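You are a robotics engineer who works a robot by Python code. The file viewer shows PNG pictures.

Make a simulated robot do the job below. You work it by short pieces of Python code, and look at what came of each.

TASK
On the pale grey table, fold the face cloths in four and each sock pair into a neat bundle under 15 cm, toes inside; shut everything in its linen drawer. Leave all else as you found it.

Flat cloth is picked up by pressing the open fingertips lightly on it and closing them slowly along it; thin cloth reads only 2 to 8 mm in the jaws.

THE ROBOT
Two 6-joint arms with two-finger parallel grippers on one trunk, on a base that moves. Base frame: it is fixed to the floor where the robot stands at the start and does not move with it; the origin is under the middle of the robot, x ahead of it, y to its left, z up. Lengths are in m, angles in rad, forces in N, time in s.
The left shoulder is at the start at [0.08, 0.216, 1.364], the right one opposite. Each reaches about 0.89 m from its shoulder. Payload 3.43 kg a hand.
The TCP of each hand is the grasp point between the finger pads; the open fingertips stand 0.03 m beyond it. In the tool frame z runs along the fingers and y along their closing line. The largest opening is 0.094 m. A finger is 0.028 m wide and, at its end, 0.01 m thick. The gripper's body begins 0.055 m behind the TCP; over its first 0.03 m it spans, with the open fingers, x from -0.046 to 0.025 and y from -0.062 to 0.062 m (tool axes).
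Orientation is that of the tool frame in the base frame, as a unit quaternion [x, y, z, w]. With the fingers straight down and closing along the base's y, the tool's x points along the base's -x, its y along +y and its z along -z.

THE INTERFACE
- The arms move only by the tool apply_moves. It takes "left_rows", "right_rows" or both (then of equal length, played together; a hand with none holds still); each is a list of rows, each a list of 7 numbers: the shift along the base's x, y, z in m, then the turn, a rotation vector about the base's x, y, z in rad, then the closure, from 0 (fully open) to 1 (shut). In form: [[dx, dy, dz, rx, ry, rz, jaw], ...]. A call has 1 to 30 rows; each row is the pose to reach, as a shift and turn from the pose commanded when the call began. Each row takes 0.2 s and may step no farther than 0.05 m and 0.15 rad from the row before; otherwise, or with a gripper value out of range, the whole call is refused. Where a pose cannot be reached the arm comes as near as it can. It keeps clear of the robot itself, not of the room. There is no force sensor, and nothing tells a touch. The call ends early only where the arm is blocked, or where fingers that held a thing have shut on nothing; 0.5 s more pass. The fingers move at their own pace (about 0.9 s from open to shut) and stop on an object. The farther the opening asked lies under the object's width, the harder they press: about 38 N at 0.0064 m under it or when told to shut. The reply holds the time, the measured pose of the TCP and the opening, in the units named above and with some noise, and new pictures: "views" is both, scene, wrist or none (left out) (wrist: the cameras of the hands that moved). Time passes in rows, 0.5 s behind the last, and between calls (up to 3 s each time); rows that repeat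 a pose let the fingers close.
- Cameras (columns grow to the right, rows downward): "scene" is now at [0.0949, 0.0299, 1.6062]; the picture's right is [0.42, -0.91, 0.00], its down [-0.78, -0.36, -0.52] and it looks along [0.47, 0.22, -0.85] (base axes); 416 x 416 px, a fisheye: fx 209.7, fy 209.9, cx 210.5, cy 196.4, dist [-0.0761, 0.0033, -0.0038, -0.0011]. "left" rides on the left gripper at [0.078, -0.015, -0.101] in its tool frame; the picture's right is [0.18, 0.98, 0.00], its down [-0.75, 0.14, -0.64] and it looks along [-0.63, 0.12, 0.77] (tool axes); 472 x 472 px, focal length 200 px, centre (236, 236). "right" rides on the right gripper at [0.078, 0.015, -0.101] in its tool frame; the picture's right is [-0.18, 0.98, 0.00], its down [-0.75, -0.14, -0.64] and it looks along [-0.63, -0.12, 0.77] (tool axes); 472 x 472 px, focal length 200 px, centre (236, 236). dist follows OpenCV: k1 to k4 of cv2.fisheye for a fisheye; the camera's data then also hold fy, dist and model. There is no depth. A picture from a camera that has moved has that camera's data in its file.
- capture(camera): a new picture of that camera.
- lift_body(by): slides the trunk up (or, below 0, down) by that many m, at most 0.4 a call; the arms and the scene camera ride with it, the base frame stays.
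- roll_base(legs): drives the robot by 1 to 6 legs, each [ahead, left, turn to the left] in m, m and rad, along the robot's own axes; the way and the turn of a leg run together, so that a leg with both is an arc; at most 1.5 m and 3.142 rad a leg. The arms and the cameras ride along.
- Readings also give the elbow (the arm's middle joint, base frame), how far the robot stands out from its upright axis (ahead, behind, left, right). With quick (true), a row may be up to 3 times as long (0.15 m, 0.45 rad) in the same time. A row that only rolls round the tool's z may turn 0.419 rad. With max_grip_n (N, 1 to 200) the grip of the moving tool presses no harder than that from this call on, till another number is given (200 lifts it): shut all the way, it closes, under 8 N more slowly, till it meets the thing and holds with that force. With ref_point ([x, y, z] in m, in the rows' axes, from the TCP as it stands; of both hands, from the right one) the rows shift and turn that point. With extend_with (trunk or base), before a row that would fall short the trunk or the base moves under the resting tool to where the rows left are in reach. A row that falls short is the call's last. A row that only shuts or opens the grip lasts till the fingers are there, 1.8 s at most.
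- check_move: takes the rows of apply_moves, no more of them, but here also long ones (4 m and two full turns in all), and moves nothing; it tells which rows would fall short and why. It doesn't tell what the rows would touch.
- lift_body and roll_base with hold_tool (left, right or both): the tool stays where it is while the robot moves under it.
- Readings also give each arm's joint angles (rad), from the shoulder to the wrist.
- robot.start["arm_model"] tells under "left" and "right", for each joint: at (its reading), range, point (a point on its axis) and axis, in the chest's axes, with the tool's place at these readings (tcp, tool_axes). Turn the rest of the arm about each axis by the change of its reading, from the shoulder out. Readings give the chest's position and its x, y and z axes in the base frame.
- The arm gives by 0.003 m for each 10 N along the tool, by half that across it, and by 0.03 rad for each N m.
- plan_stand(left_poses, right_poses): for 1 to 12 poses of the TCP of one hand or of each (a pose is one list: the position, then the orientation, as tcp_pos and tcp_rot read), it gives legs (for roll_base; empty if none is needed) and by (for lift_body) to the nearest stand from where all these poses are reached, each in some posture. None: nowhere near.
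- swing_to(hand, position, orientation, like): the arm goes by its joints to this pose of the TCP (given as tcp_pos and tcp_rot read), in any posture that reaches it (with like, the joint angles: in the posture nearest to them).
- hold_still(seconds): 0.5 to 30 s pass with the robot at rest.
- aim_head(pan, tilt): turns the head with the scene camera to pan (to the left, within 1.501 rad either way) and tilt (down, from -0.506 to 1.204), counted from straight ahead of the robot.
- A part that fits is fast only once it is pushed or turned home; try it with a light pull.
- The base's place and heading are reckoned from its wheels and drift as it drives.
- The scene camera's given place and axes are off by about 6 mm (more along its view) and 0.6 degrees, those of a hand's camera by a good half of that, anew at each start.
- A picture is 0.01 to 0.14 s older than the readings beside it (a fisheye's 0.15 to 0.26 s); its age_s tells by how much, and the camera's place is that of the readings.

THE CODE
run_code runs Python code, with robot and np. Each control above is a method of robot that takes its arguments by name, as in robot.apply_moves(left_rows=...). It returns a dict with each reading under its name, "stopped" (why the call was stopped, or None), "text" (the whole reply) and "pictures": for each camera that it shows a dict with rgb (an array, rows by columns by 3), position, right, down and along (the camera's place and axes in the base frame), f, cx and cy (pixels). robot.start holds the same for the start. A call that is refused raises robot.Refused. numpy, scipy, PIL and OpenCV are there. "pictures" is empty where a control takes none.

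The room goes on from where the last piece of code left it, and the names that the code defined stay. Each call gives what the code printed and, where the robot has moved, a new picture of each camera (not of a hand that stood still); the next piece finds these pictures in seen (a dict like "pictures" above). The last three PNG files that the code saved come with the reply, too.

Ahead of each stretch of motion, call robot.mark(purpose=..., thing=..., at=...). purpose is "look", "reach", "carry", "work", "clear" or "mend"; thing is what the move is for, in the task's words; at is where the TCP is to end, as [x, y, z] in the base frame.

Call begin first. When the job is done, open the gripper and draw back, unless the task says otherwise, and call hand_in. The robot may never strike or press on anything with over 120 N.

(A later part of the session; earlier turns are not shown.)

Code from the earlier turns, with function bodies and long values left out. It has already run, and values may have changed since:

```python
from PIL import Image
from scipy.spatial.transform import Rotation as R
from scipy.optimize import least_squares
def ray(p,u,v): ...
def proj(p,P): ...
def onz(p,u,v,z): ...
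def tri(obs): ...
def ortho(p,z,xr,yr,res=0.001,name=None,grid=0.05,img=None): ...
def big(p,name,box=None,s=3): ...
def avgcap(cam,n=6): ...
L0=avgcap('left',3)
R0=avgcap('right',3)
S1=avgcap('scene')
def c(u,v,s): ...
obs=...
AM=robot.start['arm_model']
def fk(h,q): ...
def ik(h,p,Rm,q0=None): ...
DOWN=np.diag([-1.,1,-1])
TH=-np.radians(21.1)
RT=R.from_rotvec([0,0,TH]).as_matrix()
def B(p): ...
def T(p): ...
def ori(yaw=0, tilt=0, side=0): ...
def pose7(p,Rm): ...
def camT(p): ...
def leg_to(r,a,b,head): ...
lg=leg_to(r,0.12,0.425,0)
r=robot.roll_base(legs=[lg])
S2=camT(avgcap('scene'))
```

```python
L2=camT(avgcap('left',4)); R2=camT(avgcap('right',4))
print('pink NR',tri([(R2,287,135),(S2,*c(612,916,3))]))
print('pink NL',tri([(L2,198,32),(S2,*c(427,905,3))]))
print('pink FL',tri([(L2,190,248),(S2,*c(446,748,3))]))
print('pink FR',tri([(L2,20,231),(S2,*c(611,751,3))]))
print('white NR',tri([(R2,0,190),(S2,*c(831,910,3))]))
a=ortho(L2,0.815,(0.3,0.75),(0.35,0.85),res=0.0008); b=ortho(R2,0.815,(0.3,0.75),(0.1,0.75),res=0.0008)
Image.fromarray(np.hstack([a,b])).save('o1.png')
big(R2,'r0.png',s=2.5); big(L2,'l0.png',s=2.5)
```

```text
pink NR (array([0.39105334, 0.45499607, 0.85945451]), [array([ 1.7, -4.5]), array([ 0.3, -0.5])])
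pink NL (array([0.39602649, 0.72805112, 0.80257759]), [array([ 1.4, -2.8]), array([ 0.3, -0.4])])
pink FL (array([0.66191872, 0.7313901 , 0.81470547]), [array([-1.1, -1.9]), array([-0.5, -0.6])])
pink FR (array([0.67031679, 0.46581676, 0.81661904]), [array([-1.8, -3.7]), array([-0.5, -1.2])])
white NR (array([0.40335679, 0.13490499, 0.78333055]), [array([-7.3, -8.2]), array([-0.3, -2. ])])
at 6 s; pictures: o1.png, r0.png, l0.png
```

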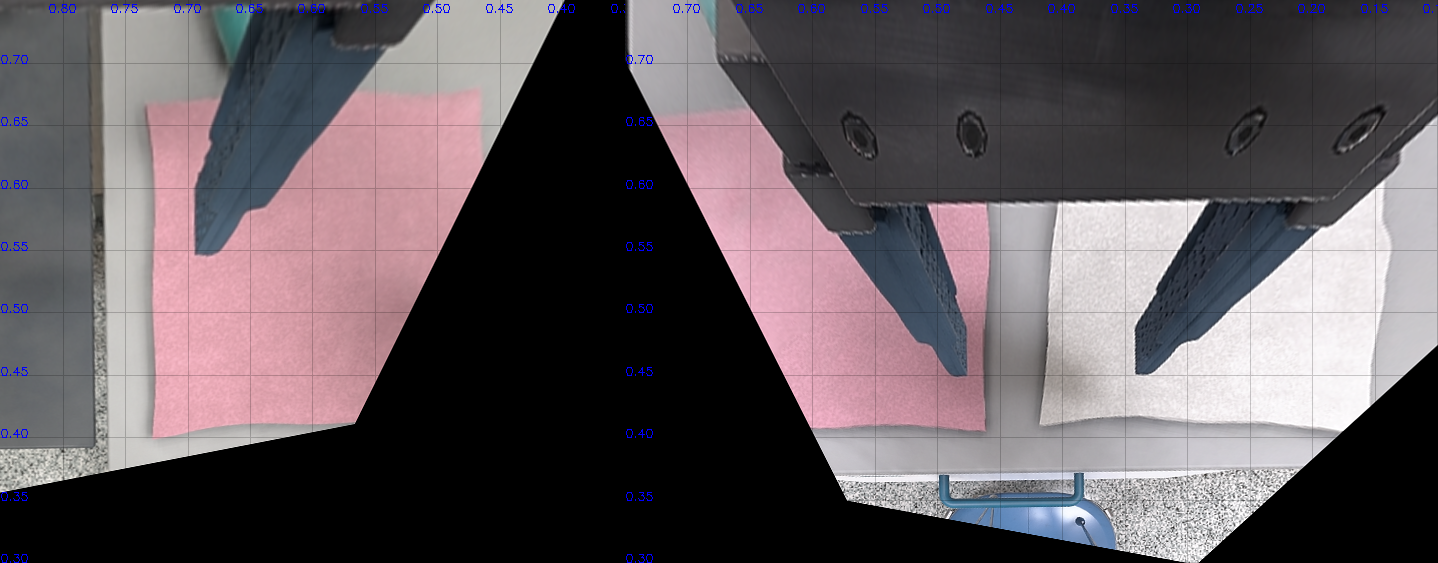

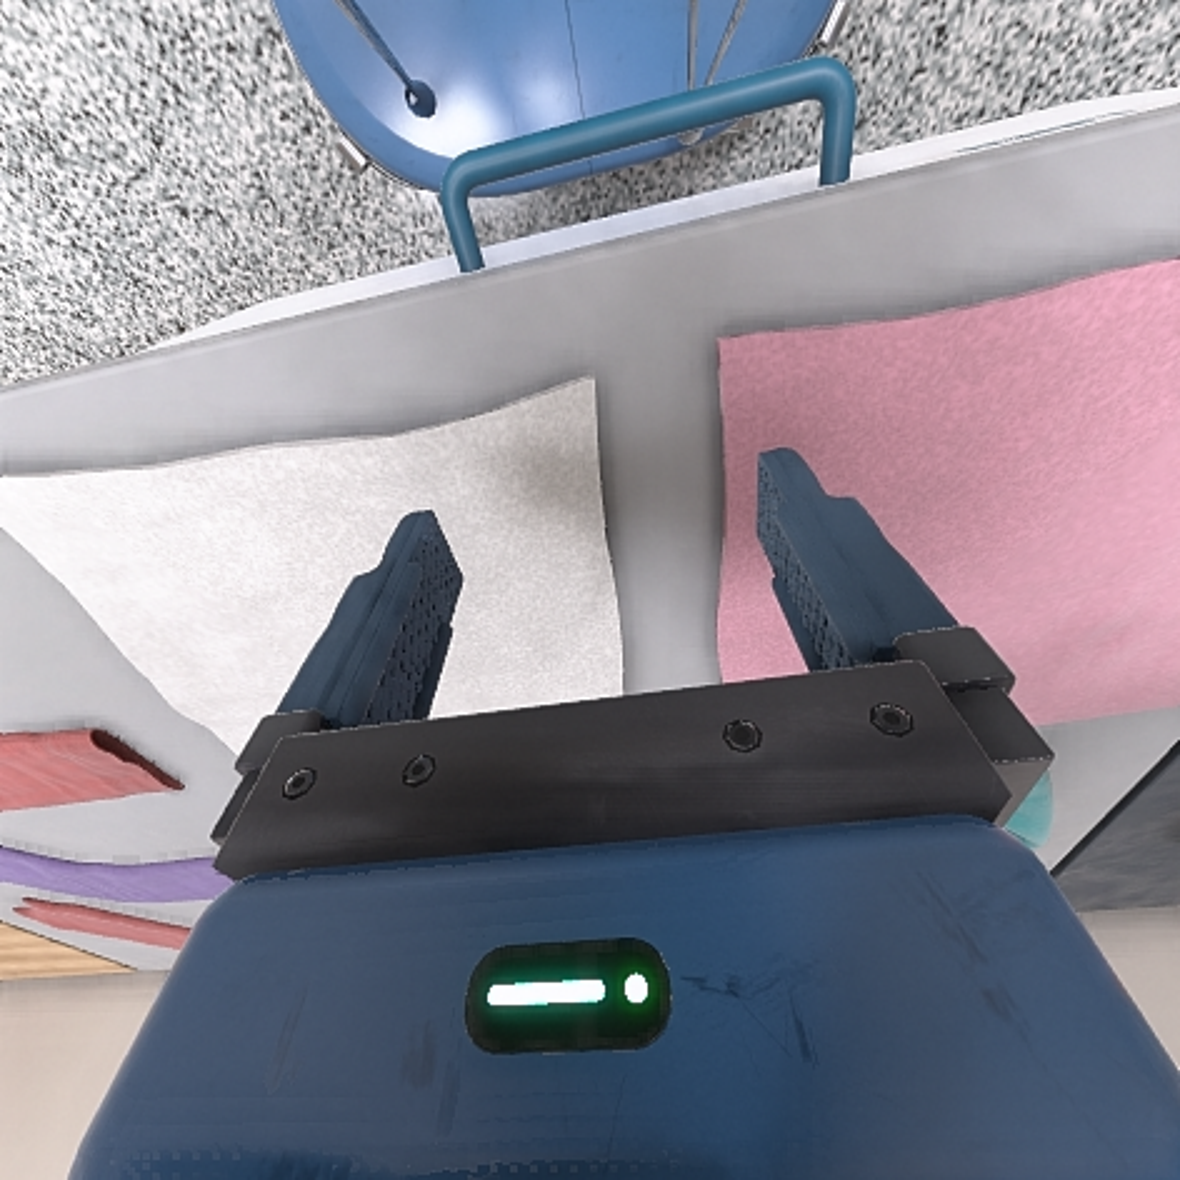

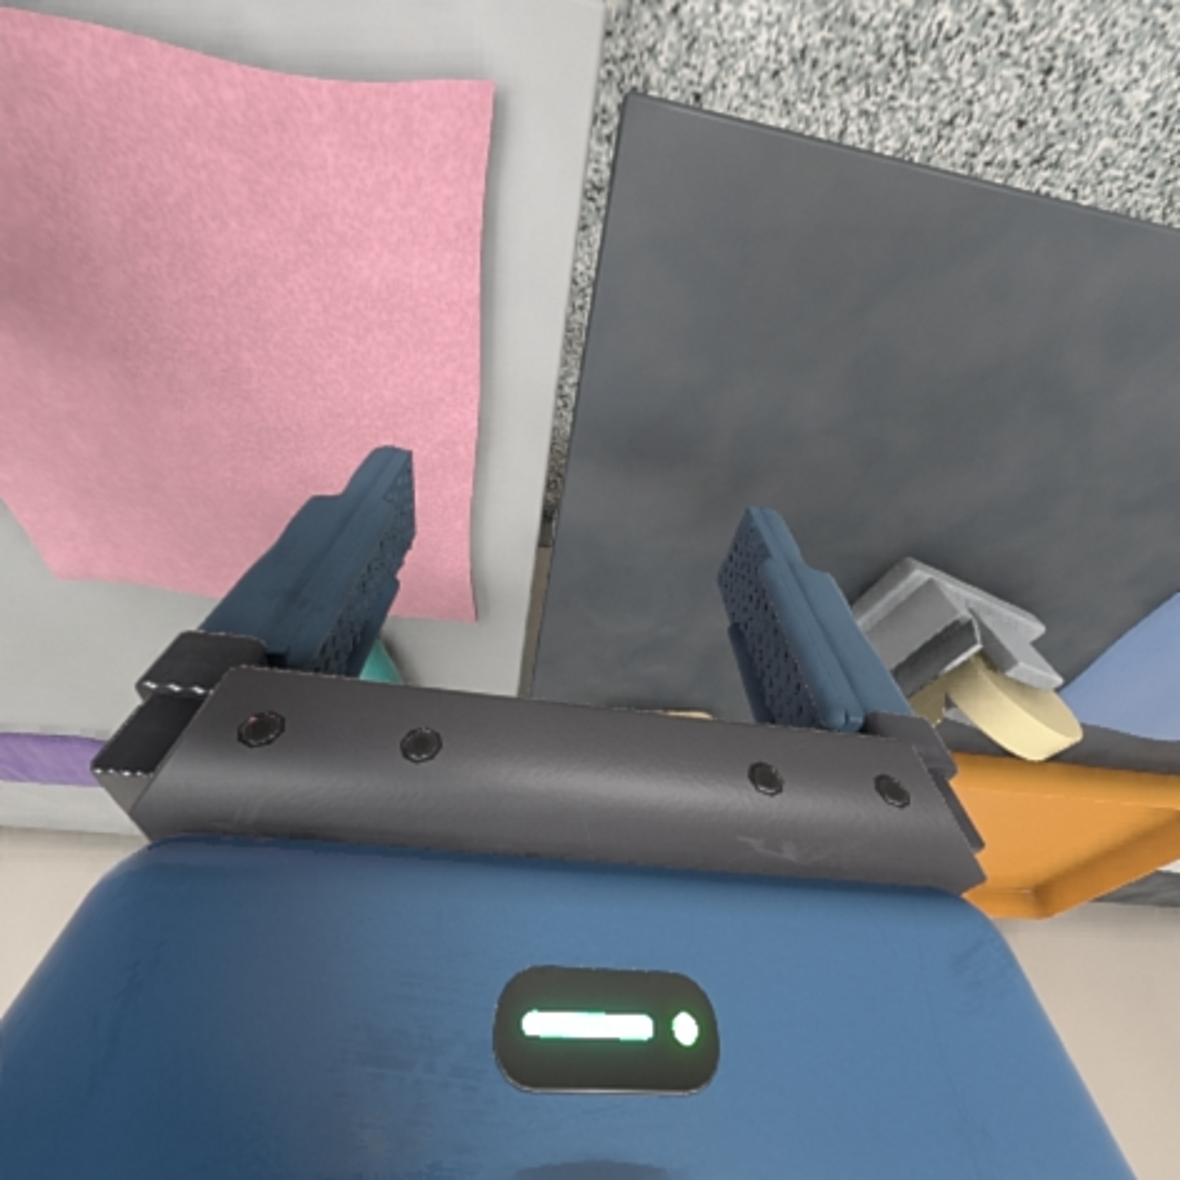

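```python
from scipy.interpolate import PchipInterpolator
HANDS=['left','right']; ST={}; CMD={}; LAST={}
def meas(r,h):
    Rm=RT.T@R.from_quat(r[h+'_tcp_rot']).as_matrix(); p=T(r[h+'_tcp_pos'])
    return p+0.03*Rm[:,2],Rm
def params(Rm):
    e=R.from_matrix(Rm@DOWN.T).as_euler('XYZ'); return np.array([e[2],-e[1],e[0]])
def sync(r,hands=HANDS):
    for h in hands:
        tip,Rm=meas(r,h); w=ST[h][6] if h in ST else 0.094
        ST[h]=np.r_[tip,params(Rm),w]
def tcp_of(s):
    Rm=ori(*s[3:6]); return s[:3]-0.03*Rm[:,2],Rm
def build(h,keys):
    # keys: (row, dict of changes a,b,z,yaw,tilt,side,w | p)
    ts=[0];vs=[ST[h].copy()]
    for t,d in keys:
        v=vs[-1].copy()
        for k,x in d.items():
            if k=='p': v[:len(x)]=x
            elif k=='d': v[:len(x)]+=x
            else: v[['a','b','z','yaw','tilt','side','w'].index(k)]=x
        ts.append(t);vs.append(v)
    vs=np.array(vs)
    if len(ts)==2: return np.array([vs[0]+(vs[1]-vs[0])*i/ts[1] for i in range(1,ts[1]+1)])
    return PchipInterpolator(ts,vs)(np.arange(1,ts[-1]+1))
def rows_of(h,S,s0=None):
    p0,R0_=tcp_of(ST[h] if s0 is None else s0); out=[];pp,Rp=p0,R0_; mx=[0,0]
    for s in S:
        p,Rm=tcp_of(s)
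        mx=[max(mx[0],np.linalg.norm(p-pp)),max(mx[1],R.from_matrix(Rm@Rp.T).magnitude())];pp,Rp=p,Rm
        out.append([float(x) for x in np.r_[B(p-p0),B(R.from_matrix(Rm@R0_.T).as_rotvec()),np.clip(1-s[6]/0.094,0,1)]])
    return out,mx
def report(r):
    for h in HANDS:
        tip,Rm=meas(r,h)
        print(h,'tip',np.round(tip,4),'err mm',np.round((tip-ST[h][:3])*1000,1),'ori',np.round(params(Rm),3),'w',r[h+'_width'],'q',r[h+'_joint angles'])
    print('t',r['time'],'stopped',r['stopped'],'chest z',r['chest position'][2])
def go(left=None,right=None,purpose=None,thing=None,check=False,quiet=False,**kw):
    S={h:(k if isinstance(k,np.ndarray) else build(h,k)) for h,k in (('left',left),('right',right)) if k is not None}
    n=max(len(s) for s in S.values())
    for h in S: S[h]=np.vstack([S[h]]+[S[h][-1:]]*(n-len(S[h])))
    args={}
    for h in S:
        args[h+'_rows'],mx=rows_of(h,S[h])
        if check or ((mx[0]>0.05 or mx[1]>0.15) and not kw.get('quick')): print(h,'max step',np.round(mx,3))
    if check:
        print(robot.check_move(**args)['text']); return
    if purpose:
        h=list(S)[-1]; robot.mark(purpose=purpose,thing=thing,at=[float(x) for x in B(tcp_of(S[h][-1])[0])])
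    r=robot.apply_moves(views='none',**args,**kw); LAST['r']=r
    for h in S: ST[h]=S[h][-1].copy()
    if r['stopped']: print('STOPPED',r['text'])
    if not quiet: report(r)
    return r
sync(r); LAST['r']=r
print(ST)
H=np.pi/2
kl=[(6,dict(p=[0.60,0.725,0.90],yaw=-0.85,w=0.06)),(12,dict(p=[0.650,0.710,0.845],yaw=-H,tilt=0,side=0,w=0.04))]
kr=[(6,dict(p=[0.57,0.46,0.885],yaw=0.85,w=0.06)),(12,dict(p=[0.659,0.487,0.845],yaw=H,tilt=0,side=0,w=0.04))]
go(kl,kr,check=True)
```

```text
{'left': array([ 4.94148717e-01,  7.82571460e-01,  9.34700060e-01,  4.44555894e-03,
       -1.96437293e-03, -3.70368228e-04,  9.40000000e-02]), 'right': array([ 0.43390922,  0.41337297,  0.86610012,  0.00408507, -0.00159599,
       -0.00233675,  0.094     ])}
left max step [0.026 0.152]
right max step [0.029 0.15 ]
every row is in reach
at 6 s; pictures: scene
```

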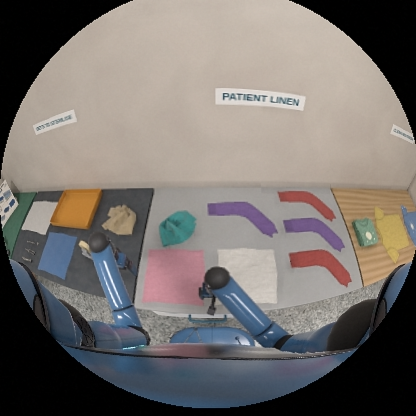

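```python
kl=[(6,dict(p=[0.60,0.725,0.90],yaw=-0.78,w=0.06)),(12,dict(p=[0.650,0.710,0.845],yaw=-H,tilt=0,side=0,w=0.04))]
kr=[(6,dict(p=[0.57,0.46,0.885],yaw=0.78,w=0.06)),(12,dict(p=[0.659,0.487,0.845],yaw=H,tilt=0,side=0,w=0.04))]
r=go(kl,kr,'reach','pink face cloth')
L3=camT(avgcap('left',3)); R3=camT(avgcap('right',3))
big(R3,'r0.png',s=2); big(L3,'l0.png',s=2)
a=ortho(L3,0.815,(0.5,0.8),(0.5,0.85),res=0.0005); b=ortho(R3,0.815,(0.5,0.8),(0.3,0.65),res=0.0005)
Image.fromarray(np.hstack([a,b])).save('o1.png')
```

```text
left tip [0.6503 0.7089 0.8454] err mm [ 0.3 -1.1  0.4] ori [-1.575e+00  3.000e-03  1.000e-03] w 0.0394 q [0.14, 0.293, 0.0, 1.342, 0.0, -1.63, -1.717]
right tip [0.6589 0.486  0.8451] err mm [-0.1 -1.   0.1] ori [ 1.571e+00  1.000e-03 -3.000e-03] w 0.0389 q [-0.532, 0.564, 0.0, 0.911, -0.003, -1.477, -1.035]
t 9.3 stopped None chest z 1.4337
at 9 s; pictures: scene, right, left, r0.png, l0.png, o1.png
```

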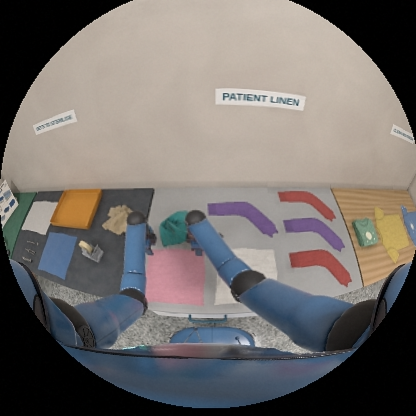

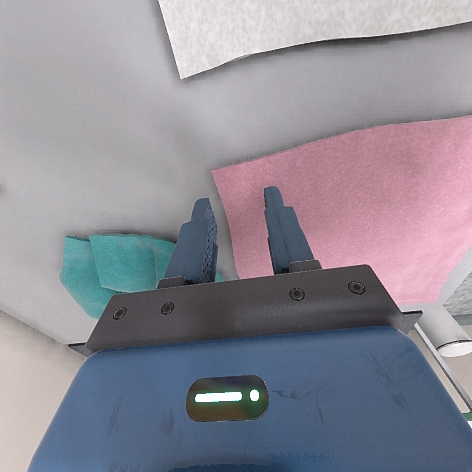

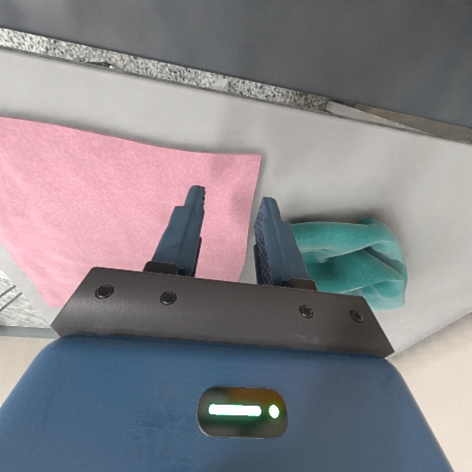

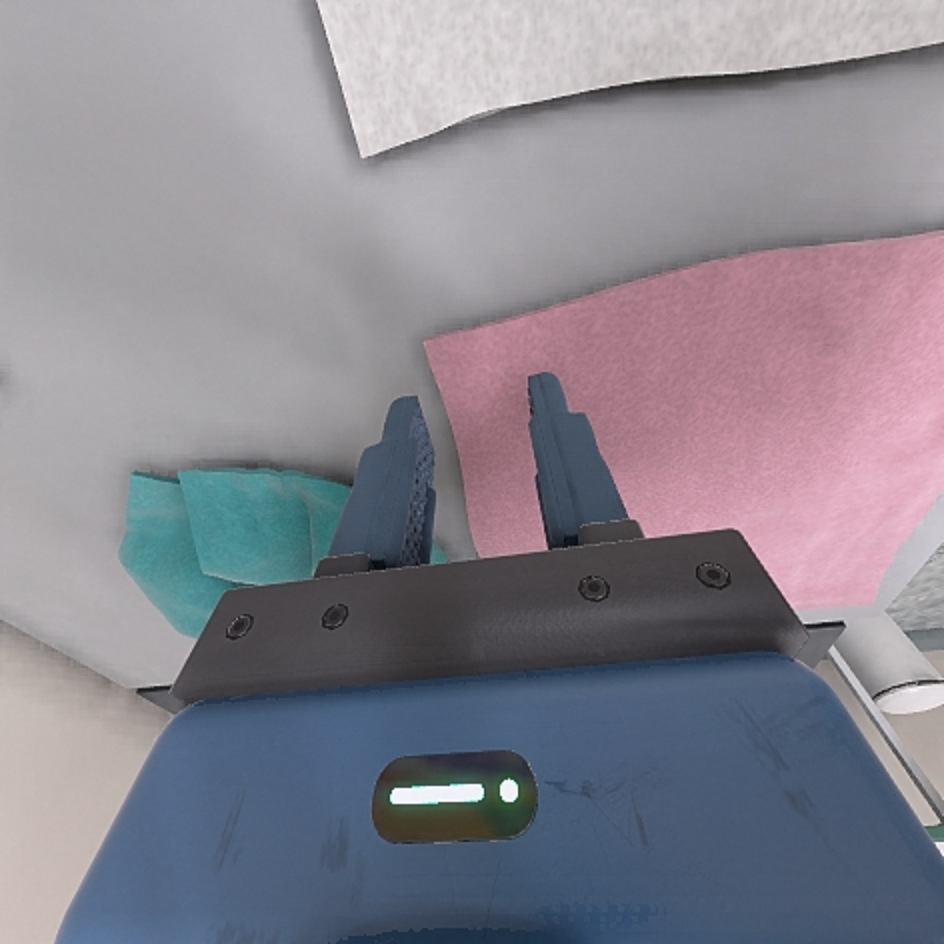

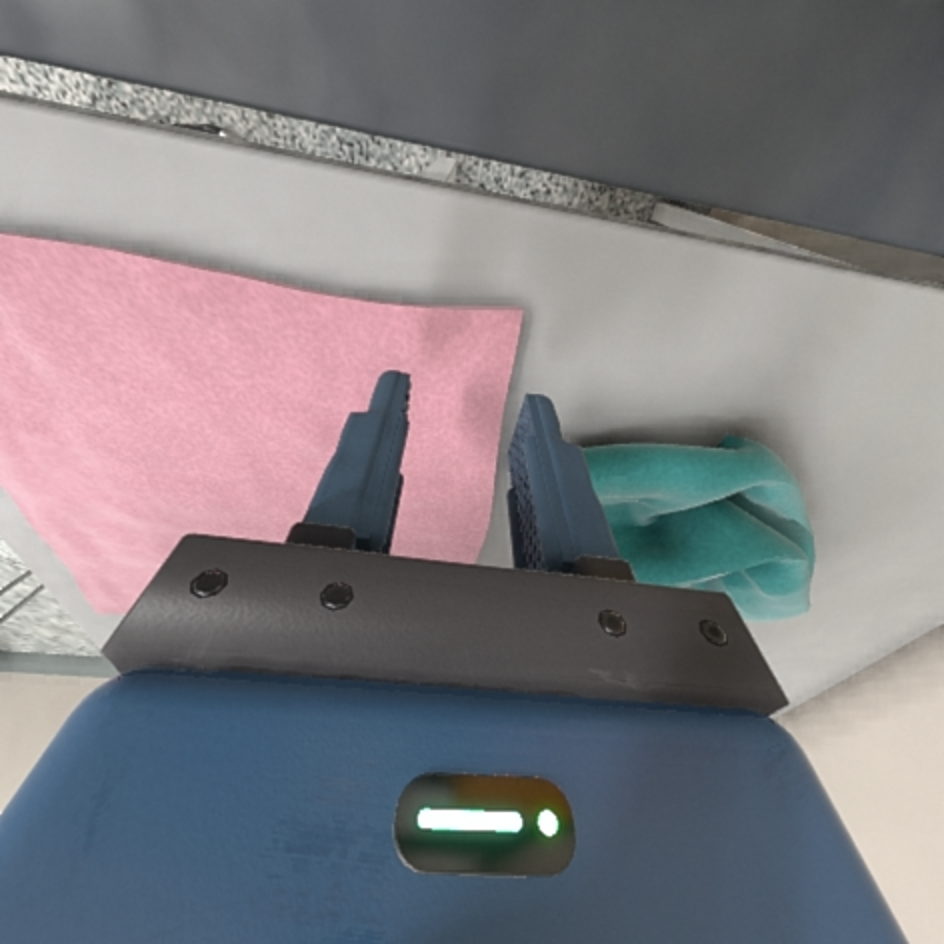

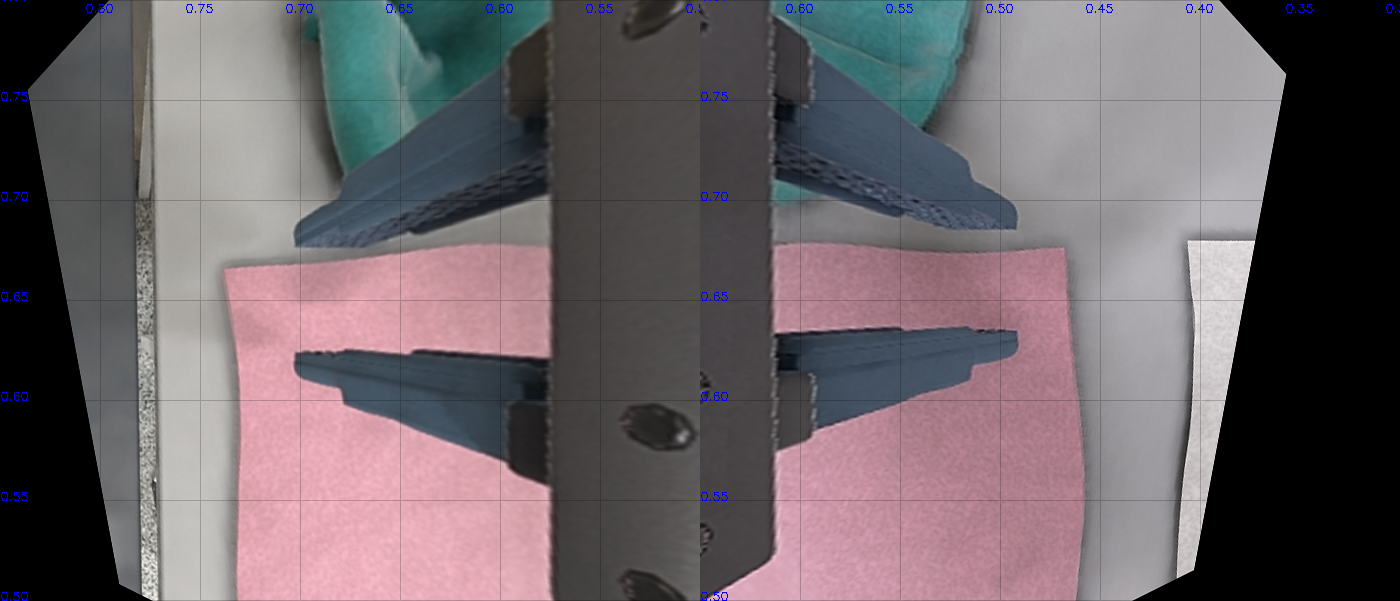

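```python
print('FL',tri([(L2,189.7,248),(L3,*c(523,309,2))]))
print('FR',tri([(L2,21,230.5),(R3,*c(423,341,2))]))
print('NR',tri([(R2,*c(719,338,2.5)),(L3,*c(95,609,2))]))
print('NL',tri([(L2,*c(495,81,2.5)),(R3,*c(872,604,2))]))
```

```text
FL (array([0.66670831, 0.73524623, 0.81296588]), [array([ 1.5, -0.3]), array([-0.1,  3.4])])
FR (array([0.67590503, 0.46750444, 0.81711337]), [array([-0.1, -0.2]), array([-0.3,  0.3])])
NR (array([0.40584156, 0.46394689, 0.8106108 ]), [array([ 0.8, -1.2]), array([0.7, 0.4])])
NL (array([0.39819122, 0.72741463, 0.80982664]), [array([-0.3, -0.9]), array([-0.5,  0.1])])
at 9 s; pictures: none, as the robot has not moved
```

```python
r=go([(2,dict(p=[0.651,0.714,0.820])),(4,dict(z=0.811))],[(2,dict(p=[0.659,0.487,0.820])),(4,dict(z=0.811))],'reach','pink face cloth')
def wr(name='w.png',s=3,box=(136,120,336,300)):
    ims=[]
    for h in HANDS:
        p=robot.capture(camera=h)['pictures'][h]; im=Image.fromarray(p['rgb']).crop(box)
        ims.append(np.array(im.resize((int(im.width*s),int(im.height*s)),Image.BICUBIC)))
    Image.fromarray(np.hstack(ims)).save(name)
wr()
```

```text
left tip [0.6501 0.7128 0.8112] err mm [-0.9 -1.2  0.2] ori [-1.575e+00  3.000e-03  1.000e-03] w 0.0394 q [0.148, 0.309, 0.0, 1.211, 0.0, -1.517, -1.726]
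right tip [0.6579 0.4858 0.8109] err mm [-1.1 -1.2 -0.1] ori [ 1.571e+00  1.000e-03 -3.000e-03] w 0.0389 q [-0.532, 0.611, 0.0, 0.719, -0.003, -1.332, -1.033]
t 10.3 stopped None chest z 1.4337
at 10 s; pictures: scene, right, left, w.png
```

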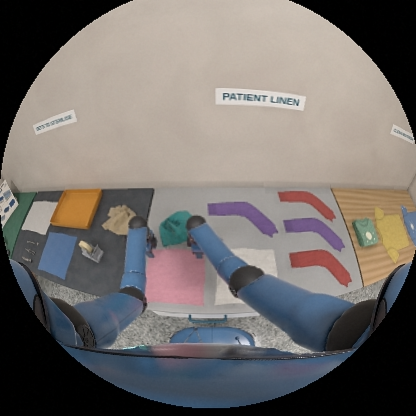

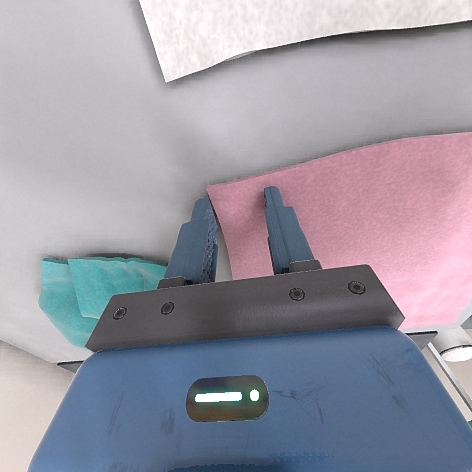

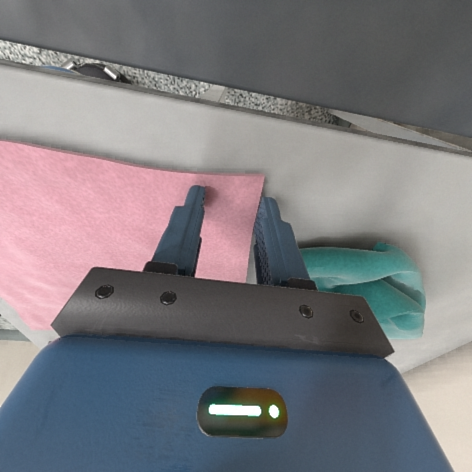

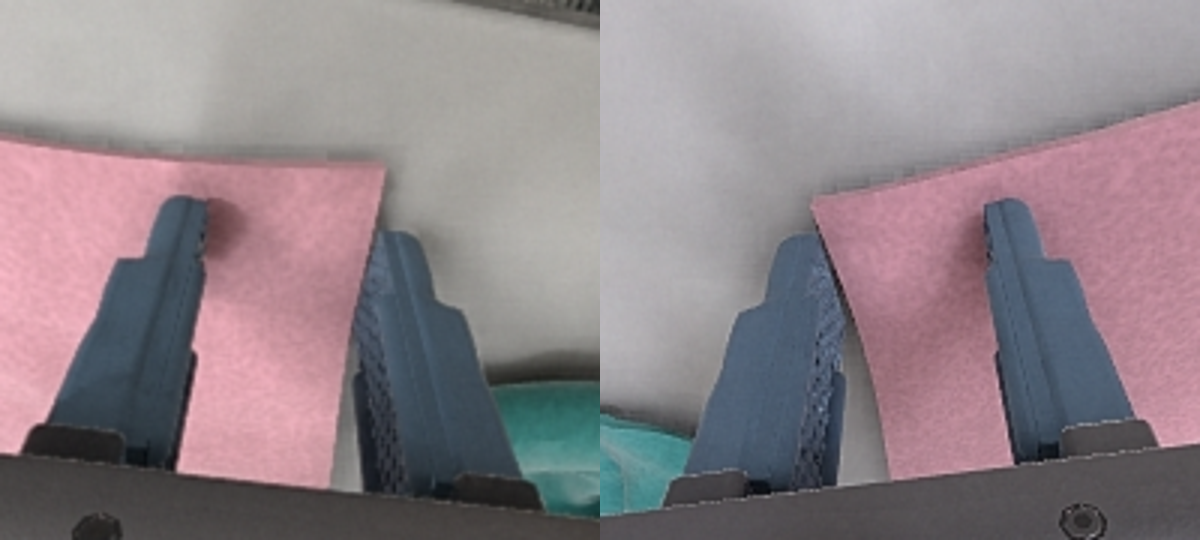

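```python
r=go([(2,dict(z=0.808))],[(2,dict(z=0.808))],'reach','pink face cloth'); wr()
```

```text
left tip [0.6505 0.7132 0.8085] err mm [-0.5 -0.8  0.5] ori [-1.575e+00  3.000e-03  1.000e-03] w 0.0394 q [0.148, 0.311, 0.0, 1.199, 0.0, -1.506, -1.726]
right tip [0.6586 0.4861 0.8079] err mm [-0.4 -0.9 -0.1] ori [ 1.571e+00  1.000e-03 -3.000e-03] w 0.0389 q [-0.532, 0.62, 0.0, 0.693, -0.003, -1.314, -1.033]
t 11.1 stopped None chest z 1.4337
at 11 s; pictures: scene, right, w.png
```

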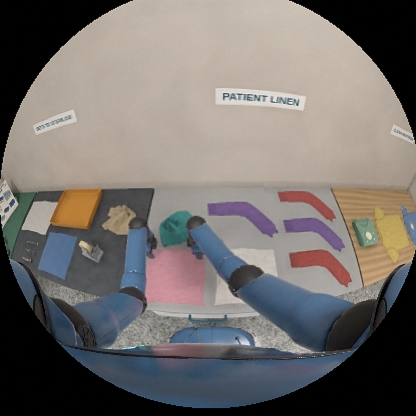

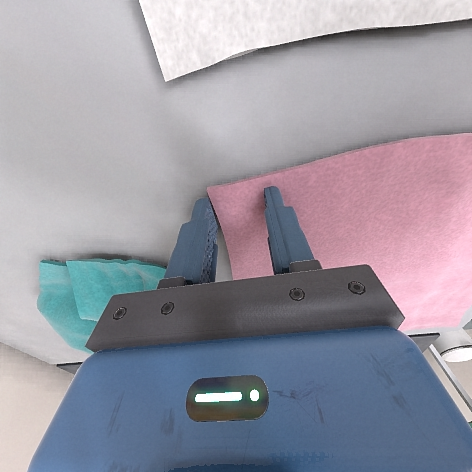

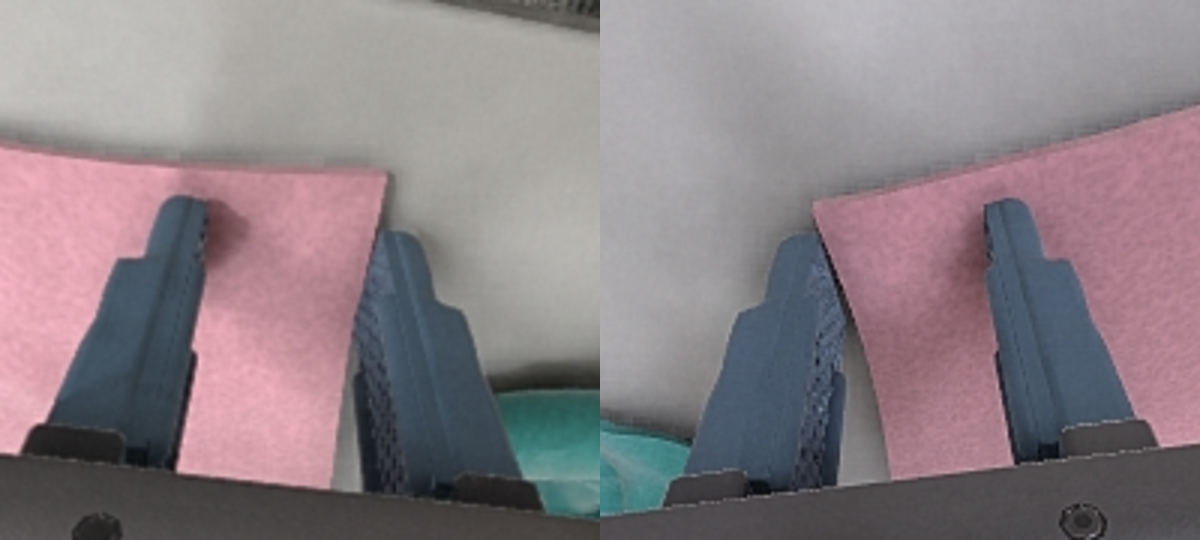

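```python
La=camT(avgcap('left',2)); Ra=camT(avgcap('right',2))
r=go([(2,dict(z=0.805))],[(2,dict(z=0.805))],'reach','pink face cloth'); wr()
Lb=camT(avgcap('left',2)); Rb=camT(avgcap('right',2))
print(La['position'],Lb['position'],Ra['position'],Rb['position'])
```

```text
left tip [0.6511 0.7133 0.8059] err mm [ 0.1 -0.7  0.9] ori [-1.575e+00  3.000e-03  1.000e-03] w 0.0394 q [0.148, 0.312, 0.0, 1.187, 0.0, -1.496, -1.726]
right tip [0.6585 0.4864 0.8049] err mm [-0.5 -0.6 -0.1] ori [ 1.571e+00  1.000e-03 -3.000e-03] w 0.0389 q [-0.532, 0.627, 0.0, 0.67, -0.003, -1.299, -1.033]
t 11.7 stopped None chest z 1.4337
[0.63626953 0.78970171 0.9405    ] [0.63677201 0.78978841 0.9377    ] [0.64351254 0.40898335 0.9406    ] [0.64331125 0.40922724 0.9376    ]
at 12 s; pictures: scene, right, w.png
```

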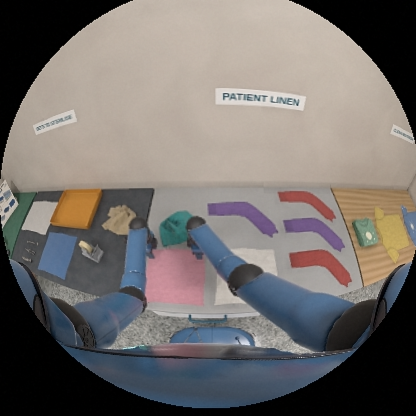

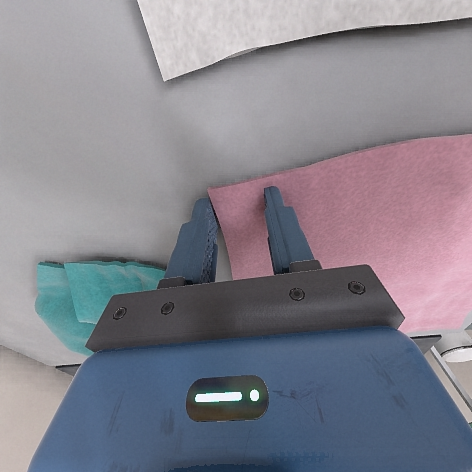

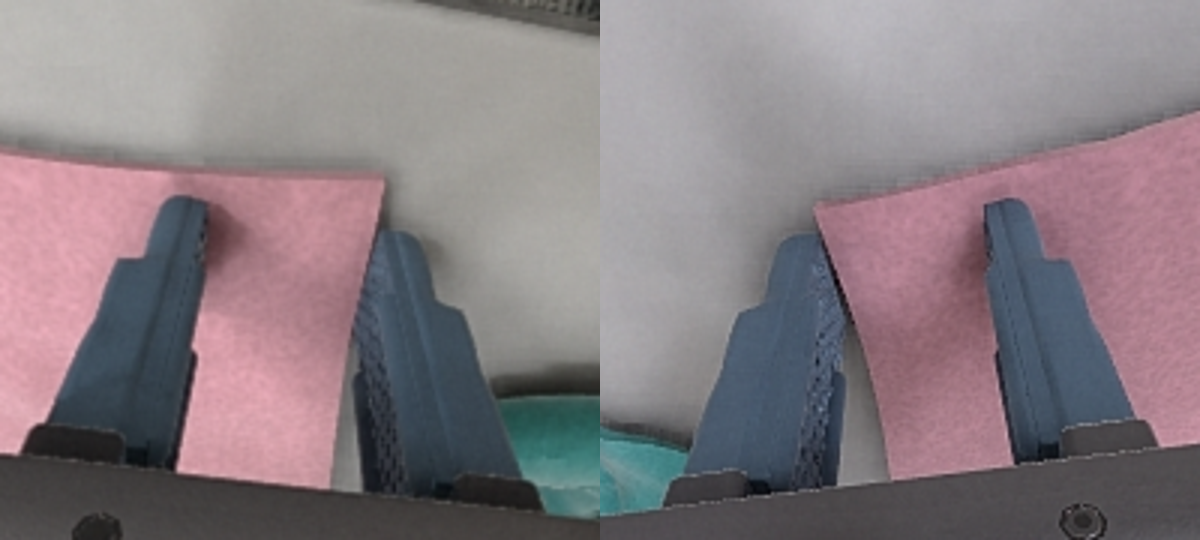

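```python
for z in [0.795,0.80,0.805,0.81]:
    print(z,'R2',np.round([onz(R2,*c(u,v,2.5),z)[:2] for u,v in [(0,390),(300,317),(600,242),(900,166),(1150,110)]],4).tolist())
    print('   L3',np.round([onz(L3,*c(u,v,2),z)[:2] for u,v in [(0,540),(40,592),(80,645)]],4).tolist(),'R3',np.round([onz(R3,*c(u,v,2),z)[:2] for u,v in [(940,548),(890,610)]],4).tolist())
big(L3,'l0.png',box=(0,240,100,340),s=8); big(R3,'r0.png',box=(392,240,472,340),s=8)
```

```text
0.795 R2 [[0.3787, 0.184], [0.3764, 0.316], [0.3739, 0.4275], [0.3715, 0.5223], [0.3715, 0.592]]
   L3 [[0.3554, 0.518], [0.3512, 0.454], [0.3449, 0.3661]] R3 [[0.3603, 0.6862], [0.3571, 0.7679]]
0.8 R2 [[0.3782, 0.19], [0.3759, 0.3188], [0.3734, 0.4275], [0.3711, 0.52], [0.3711, 0.5879]]
   L3 [[0.3631, 0.5254], [0.359, 0.4631], [0.3528, 0.3776]] R3 [[0.3681, 0.6786], [0.365, 0.758]]
0.805 R2 [[0.3776, 0.196], [0.3754, 0.3215], [0.373, 0.4275], [0.3707, 0.5177], [0.3707, 0.5839]]
   L3 [[0.3708, 0.5327], [0.3668, 0.4722], [0.3608, 0.3891]] R3 [[0.3758, 0.671], [0.3728, 0.7482]]
0.81 R2 [[0.377, 0.202], [0.3749, 0.3243], [0.3726, 0.4275], [0.3703, 0.5154], [0.3703, 0.5799]]
   L3 [[0.3785, 0.54], [0.3747, 0.4813], [0.3688, 0.4006]] R3 [[0.3836, 0.6634], [0.3806, 0.7384]]
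at 12 s; pictures: l0.png, r0.png
```

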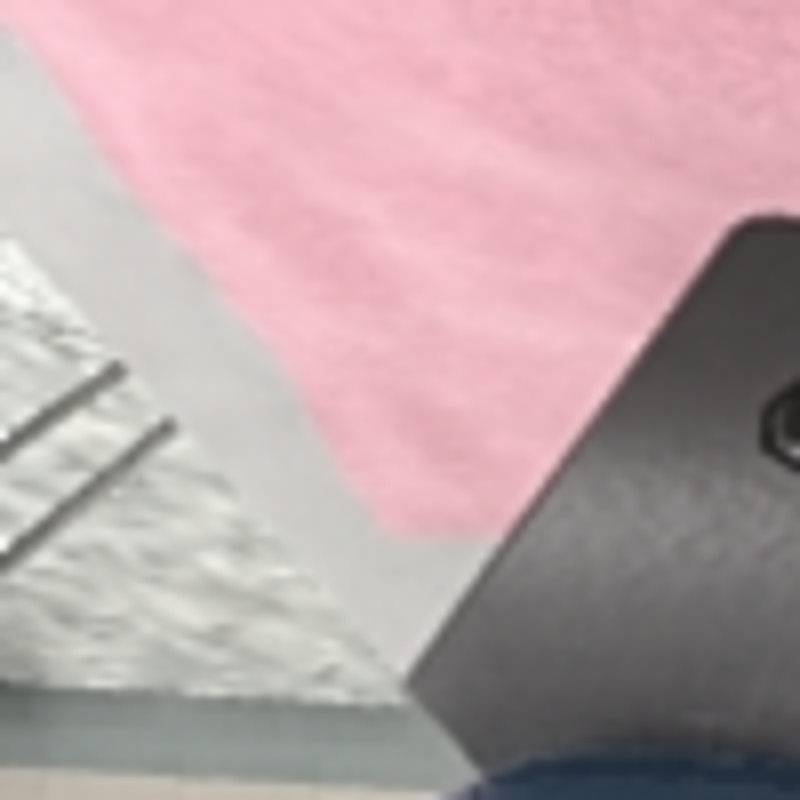

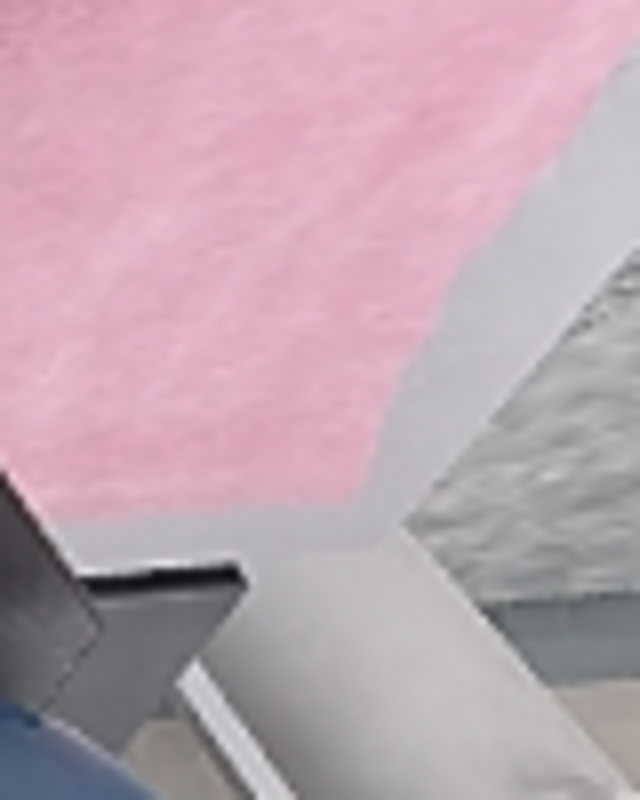

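```python
r=go([(2,dict(z=0.802))],[(2,dict(z=0.802))],'reach','pink face cloth'); wr()
```

```text
left tip [0.6506 0.7131 0.8042] err mm [-0.4 -0.9  2.2] ori [-1.575e+00  3.000e-03  1.000e-03] w 0.0394 q [0.148, 0.316, 0.0, 1.176, 0.0, -1.489, -1.726]
right tip [0.6585 0.486  0.8037] err mm [-0.5 -1.   1.7] ori [ 1.571e+00  1.000e-03 -3.000e-03] w 0.0389 q [-0.532, 0.634, 0.0, 0.653, -0.002, -1.286, -1.035]
t 12.4 stopped None chest z 1.4339
at 12 s; pictures: scene, w.png
```

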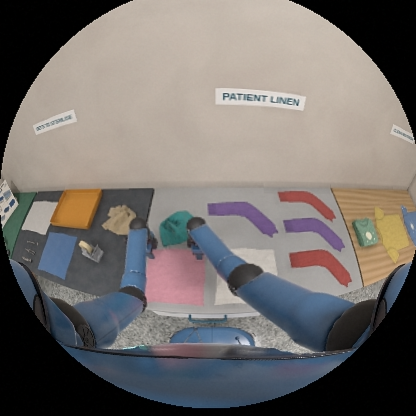

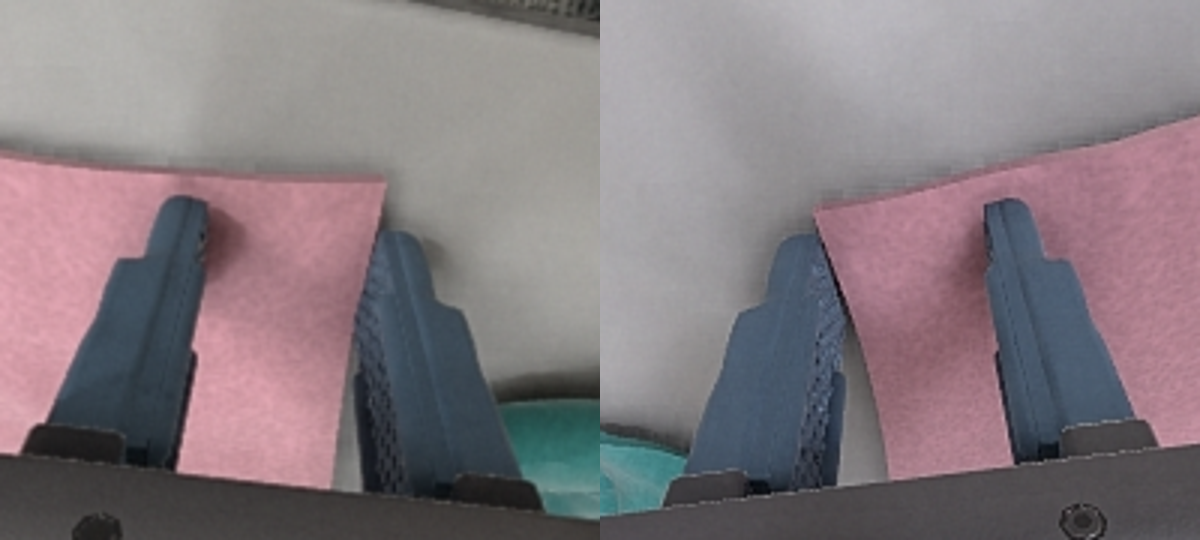

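```python
ZT=0.804
k=lambda: [(1,dict(w=0.035,d=[-0.001,0,0.0005])),(6,dict(w=0.012,d=[-0.011,0,0])),(7,dict(w=0.0,d=[-0.003,0,0])),(9,dict(d=[-0.003,0,0]))]
r=go(k(),k(),'work','pinch the pink face cloth'); wr()
```

```text
left tip [0.6328 0.7128 0.8039] err mm [-0.2 -1.2  1.4] ori [-1.568e+00  1.000e-03 -3.000e-03] w 0.0049 q [0.155, 0.262, 0.0, 1.253, 0.003, -1.517, -1.728]
right tip [0.6408 0.4868 0.804 ] err mm [-0.2 -0.2  1.5] ori [ 1.572 -0.004  0.005] w 0.0041 q [-0.546, 0.552, 0.0, 0.799, 0.007, -1.351, -1.025]
t 14.7 stopped None chest z 1.4338
at 15 s; pictures: scene, right, left, w.png
```

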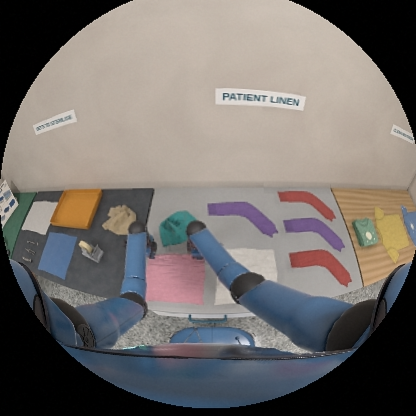

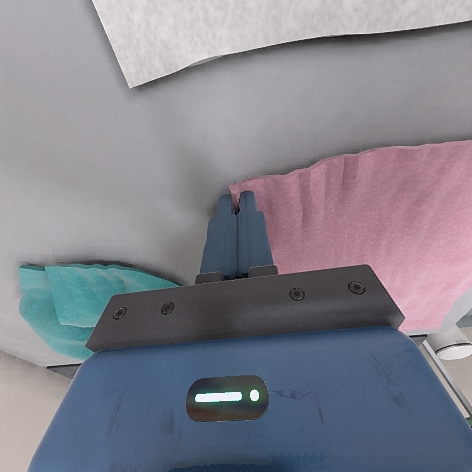

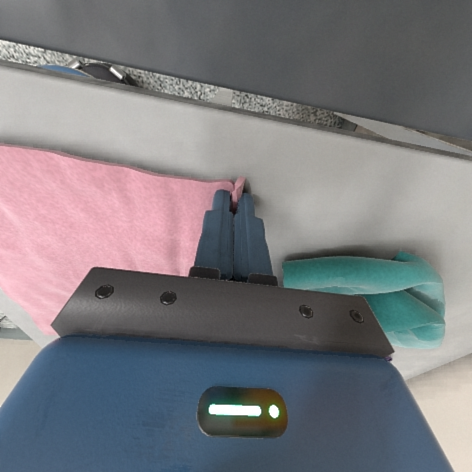

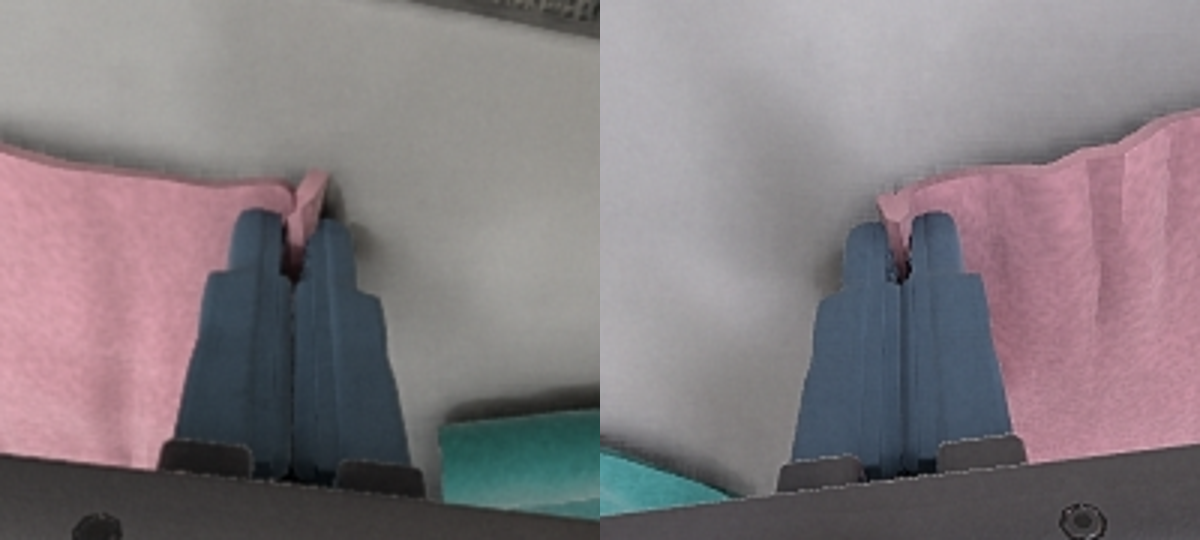

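```python
def arc(p0,p1,hgt,n,o0,o1,w=0.0,lift=0.25):
    # tip path from p0 to p1 (3-vectors), half-ellipse-like, orientation params blended
    out=[]
    for i in range(1,n+1):
        s=i/n; e=0.5*s+0.5*(3*s*s-2*s**3); ph=np.pi*e
        f=(1-lift)*(1-np.cos(ph))/2+lift*e
        p=np.array(p0)+(np.array(p1)-np.array(p0))*f; p[2]+=hgt*np.sin(ph)
        out.append(np.r_[p,np.array(o0)+(np.array(o1)-np.array(o0))*e,w])
    return np.array(out)
Sl=arc(ST['left'][:3],[0.436,0.707,ZT+0.022],0.075,14,ST['left'][3:6],[-H,0.65,0],lift=0.5)
Sr=arc(ST['right'][:3],[0.440,0.483,ZT+0.022],0.075,14,ST['right'][3:6],[H,0.65,0],lift=0.5)
go(Sl,Sr,check=True)
ch=np.array([0.119,0.429,1.434])
for h,S in (('left',Sl),('right',Sr)):
    q=r[h+'_joint angles']
    for s in S[1::2]:
        p,Rm=tcp_of(s); q,e=ik(h,p-ch,Rm,q); print(h,np.round(q,2),round(e,4))
```

```text
left max step [0.025 0.058]
right max step [0.025 0.058]
left hand would fall short: row 10, 11, 12, 13, 14 (row 10: the arm would meet the robot's body; short by 0.008 m and 0.017 rad; no clear posture reaches the last pose from here; it does with the base 0.1 m ahead and 0.0 to the left; it does with the tool turned by [0.209, 0.122, 0.105] rad about the base axes; with extend_with the robot looks for a place from which the rows are in reach)
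right hand would fall short: row 11, 12, 13, 14 (row 11: the arm would meet the robot's body; short by 0.008 m and 0.017 rad; no clear posture reaches the last pose from here; it does with the base 0.0 m ahead and 0.1 to the left; it does with the tool turned by [0.209, 0.122, 0.105] rad about the base axes; with extend_with the robot looks for a place from which the rows are in reach)
left [ 0.17  0.16  0.    1.46  0.01 -1.56 -1.74] 0.0
left [ 0.19  0.03  0.    1.71  0.03 -1.59 -1.76] 0.0
left [ 0.22 -0.14  0.    1.95  0.06 -1.55 -1.79] 0.0
left [ 0.28 -0.33  0.    2.11  0.11 -1.4  -1.85] 0.0
left [ 0.37 -0.51  0.    2.13  0.19 -1.17 -1.98] 0.0
left [ 0.48 -0.61  0.    2.07  0.32 -0.95 -2.17] 0.0
left [ 0.58 -0.64  0.    1.98  0.47 -0.83 -2.38] 0.0
right [-0.58  0.42  0.    1.08 -0.04 -1.45 -0.98] 0.0
right [-0.64  0.29  0.    1.38 -0.09 -1.54 -0.93] 0.0
right [-0.73  0.14  0.    1.64 -0.18 -1.58 -0.86] 0.0
right [-0.87  0.    0.    1.79 -0.29 -1.54 -0.73] 0.0
right [-1.01 -0.1   0.    1.82 -0.42 -1.45 -0.56] 0.0
right [-1.14 -0.16  0.    1.76 -0.54 -1.37 -0.38] 0.0
right [-1.22 -0.18  0.    1.68 -0.63 -1.31 -0.24] 0.0
at 15 s; pictures: scene
```

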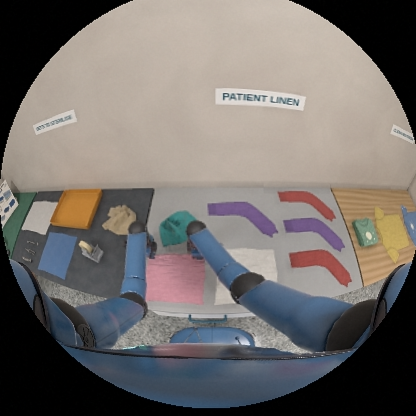

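```python
for t,sl,sr in [(0.5,0,0),(0.4,0,0),(0.3,0,0),(0.2,0,0),(0.5,0.2,0.2),(0.4,0.15,0.15)]:
    Sl=arc(ST['left'][:3],[0.436,0.707,ZT+0.022],0.075,14,ST['left'][3:6],[-H,t,sl],lift=0.5)
    Sr=arc(ST['right'][:3],[0.440,0.483,ZT+0.022],0.075,14,ST['right'][3:6],[H,t,sr],lift=0.5)
    print(t,sl,sr); go(Sl,Sr,check=True)
```

```text
0.5 0 0
left max step [0.024 0.044]
right max step [0.025 0.044]
left hand would fall short: row 11, 12, 13, 14 (row 11: the arm would meet the robot's body; short by 0.008 m and 0.017 rad; no clear posture reaches the last pose from here; it does with the base 0.071 m ahead and 0.071 to the left; it does with the tool turned by [0.087, 0.244, 0.0] rad about the base axes; with extend_with the robot looks for a place from which the rows are in reach)
right hand would fall short: row 13, 14 (row 13: the arm would meet the robot's body; short by 0.015 m and 0.035 rad; no clear posture reaches the last pose from here; it does with the base 0.0 m ahead and 0.1 to the left; it does with the tool turned by [0.087, 0.244, 0.0] rad about the base axes; with extend_with the robot looks for a place from which the rows are in reach)
0.4 0 0
left max step [0.024 0.036]
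right max step [0.025 0.036]
left hand would fall short: row 12, 13, 14 (row 12: the arm would meet the robot's body; short by 0.007 m and 0.017 rad; no clear posture reaches the last pose from here; it does with the base 0.071 m ahead and 0.071 to the left; it does with the tool turned by [0.087, 0.244, 0.0] rad about the base axes; with extend_with the robot looks for a place from which the rows are in reach)
0.3 0 0
left max step [0.024 0.027]
right max step [0.024 0.027]
left hand would fall short: row 14 (row 14: the arm would meet the robot's body; short by 0.005 m and 0.0 rad; the last pose is in reach with the trunk moved by 0.05 m; with extend_with the robot looks for a place from which the rows are in reach)
0.2 0 0
left max step [0.024 0.018]
right max step [0.024 0.018]
every row is in reach
0.5 0.2 0.2
left max step [0.024 0.048]
right max step [0.025 0.048]
every row is in reach
0.4 0.15 0.15
left max step [0.024 0.038]
right max step [0.025 0.038]
every row is in reach
at 15 s; pictures: scene
```

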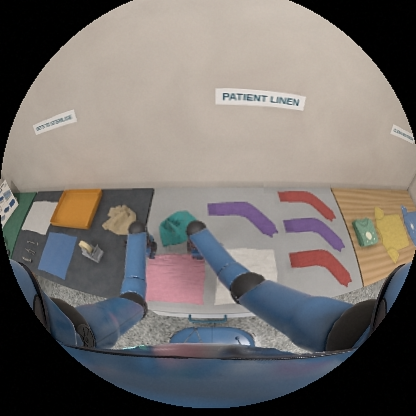

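```python
Sl=arc(ST['left'][:3],[0.436,0.707,ZT+0.022],0.075,14,ST['left'][3:6],[-H,0.5,0.2],lift=0.5)
Sr=arc(ST['right'][:3],[0.440,0.483,ZT+0.022],0.075,14,ST['right'][3:6],[H,0.5,0.2],lift=0.5)
r=go(Sl,Sr,'work','fold the pink face cloth in half')
wr(s=1.5,box=(0,0,472,360))
S3=camT(avgcap('scene',4)); ortho(S3,0.813,(0.3,0.8),(0.3,0.9),res=0.0006,name='o1.png');
```

```text
left tip [0.4363 0.7066 0.8273] err mm [ 0.3 -0.4  1.3] ori [-1.567  0.501  0.197] w 0.0044 q [0.171, -0.607, 0.0, 2.023, -0.112, -0.89, -1.745]
right tip [0.4391 0.4821 0.8264] err mm [-0.9 -0.9  0.4] ori [1.575 0.494 0.2  ] w 0.0039 q [-1.044, -0.246, 0.0, 1.796, -0.36, -1.15, -0.394]
t 18.7 stopped None chest z 1.4337
at 19 s; pictures: scene, right, left, w.png, o1.png
```

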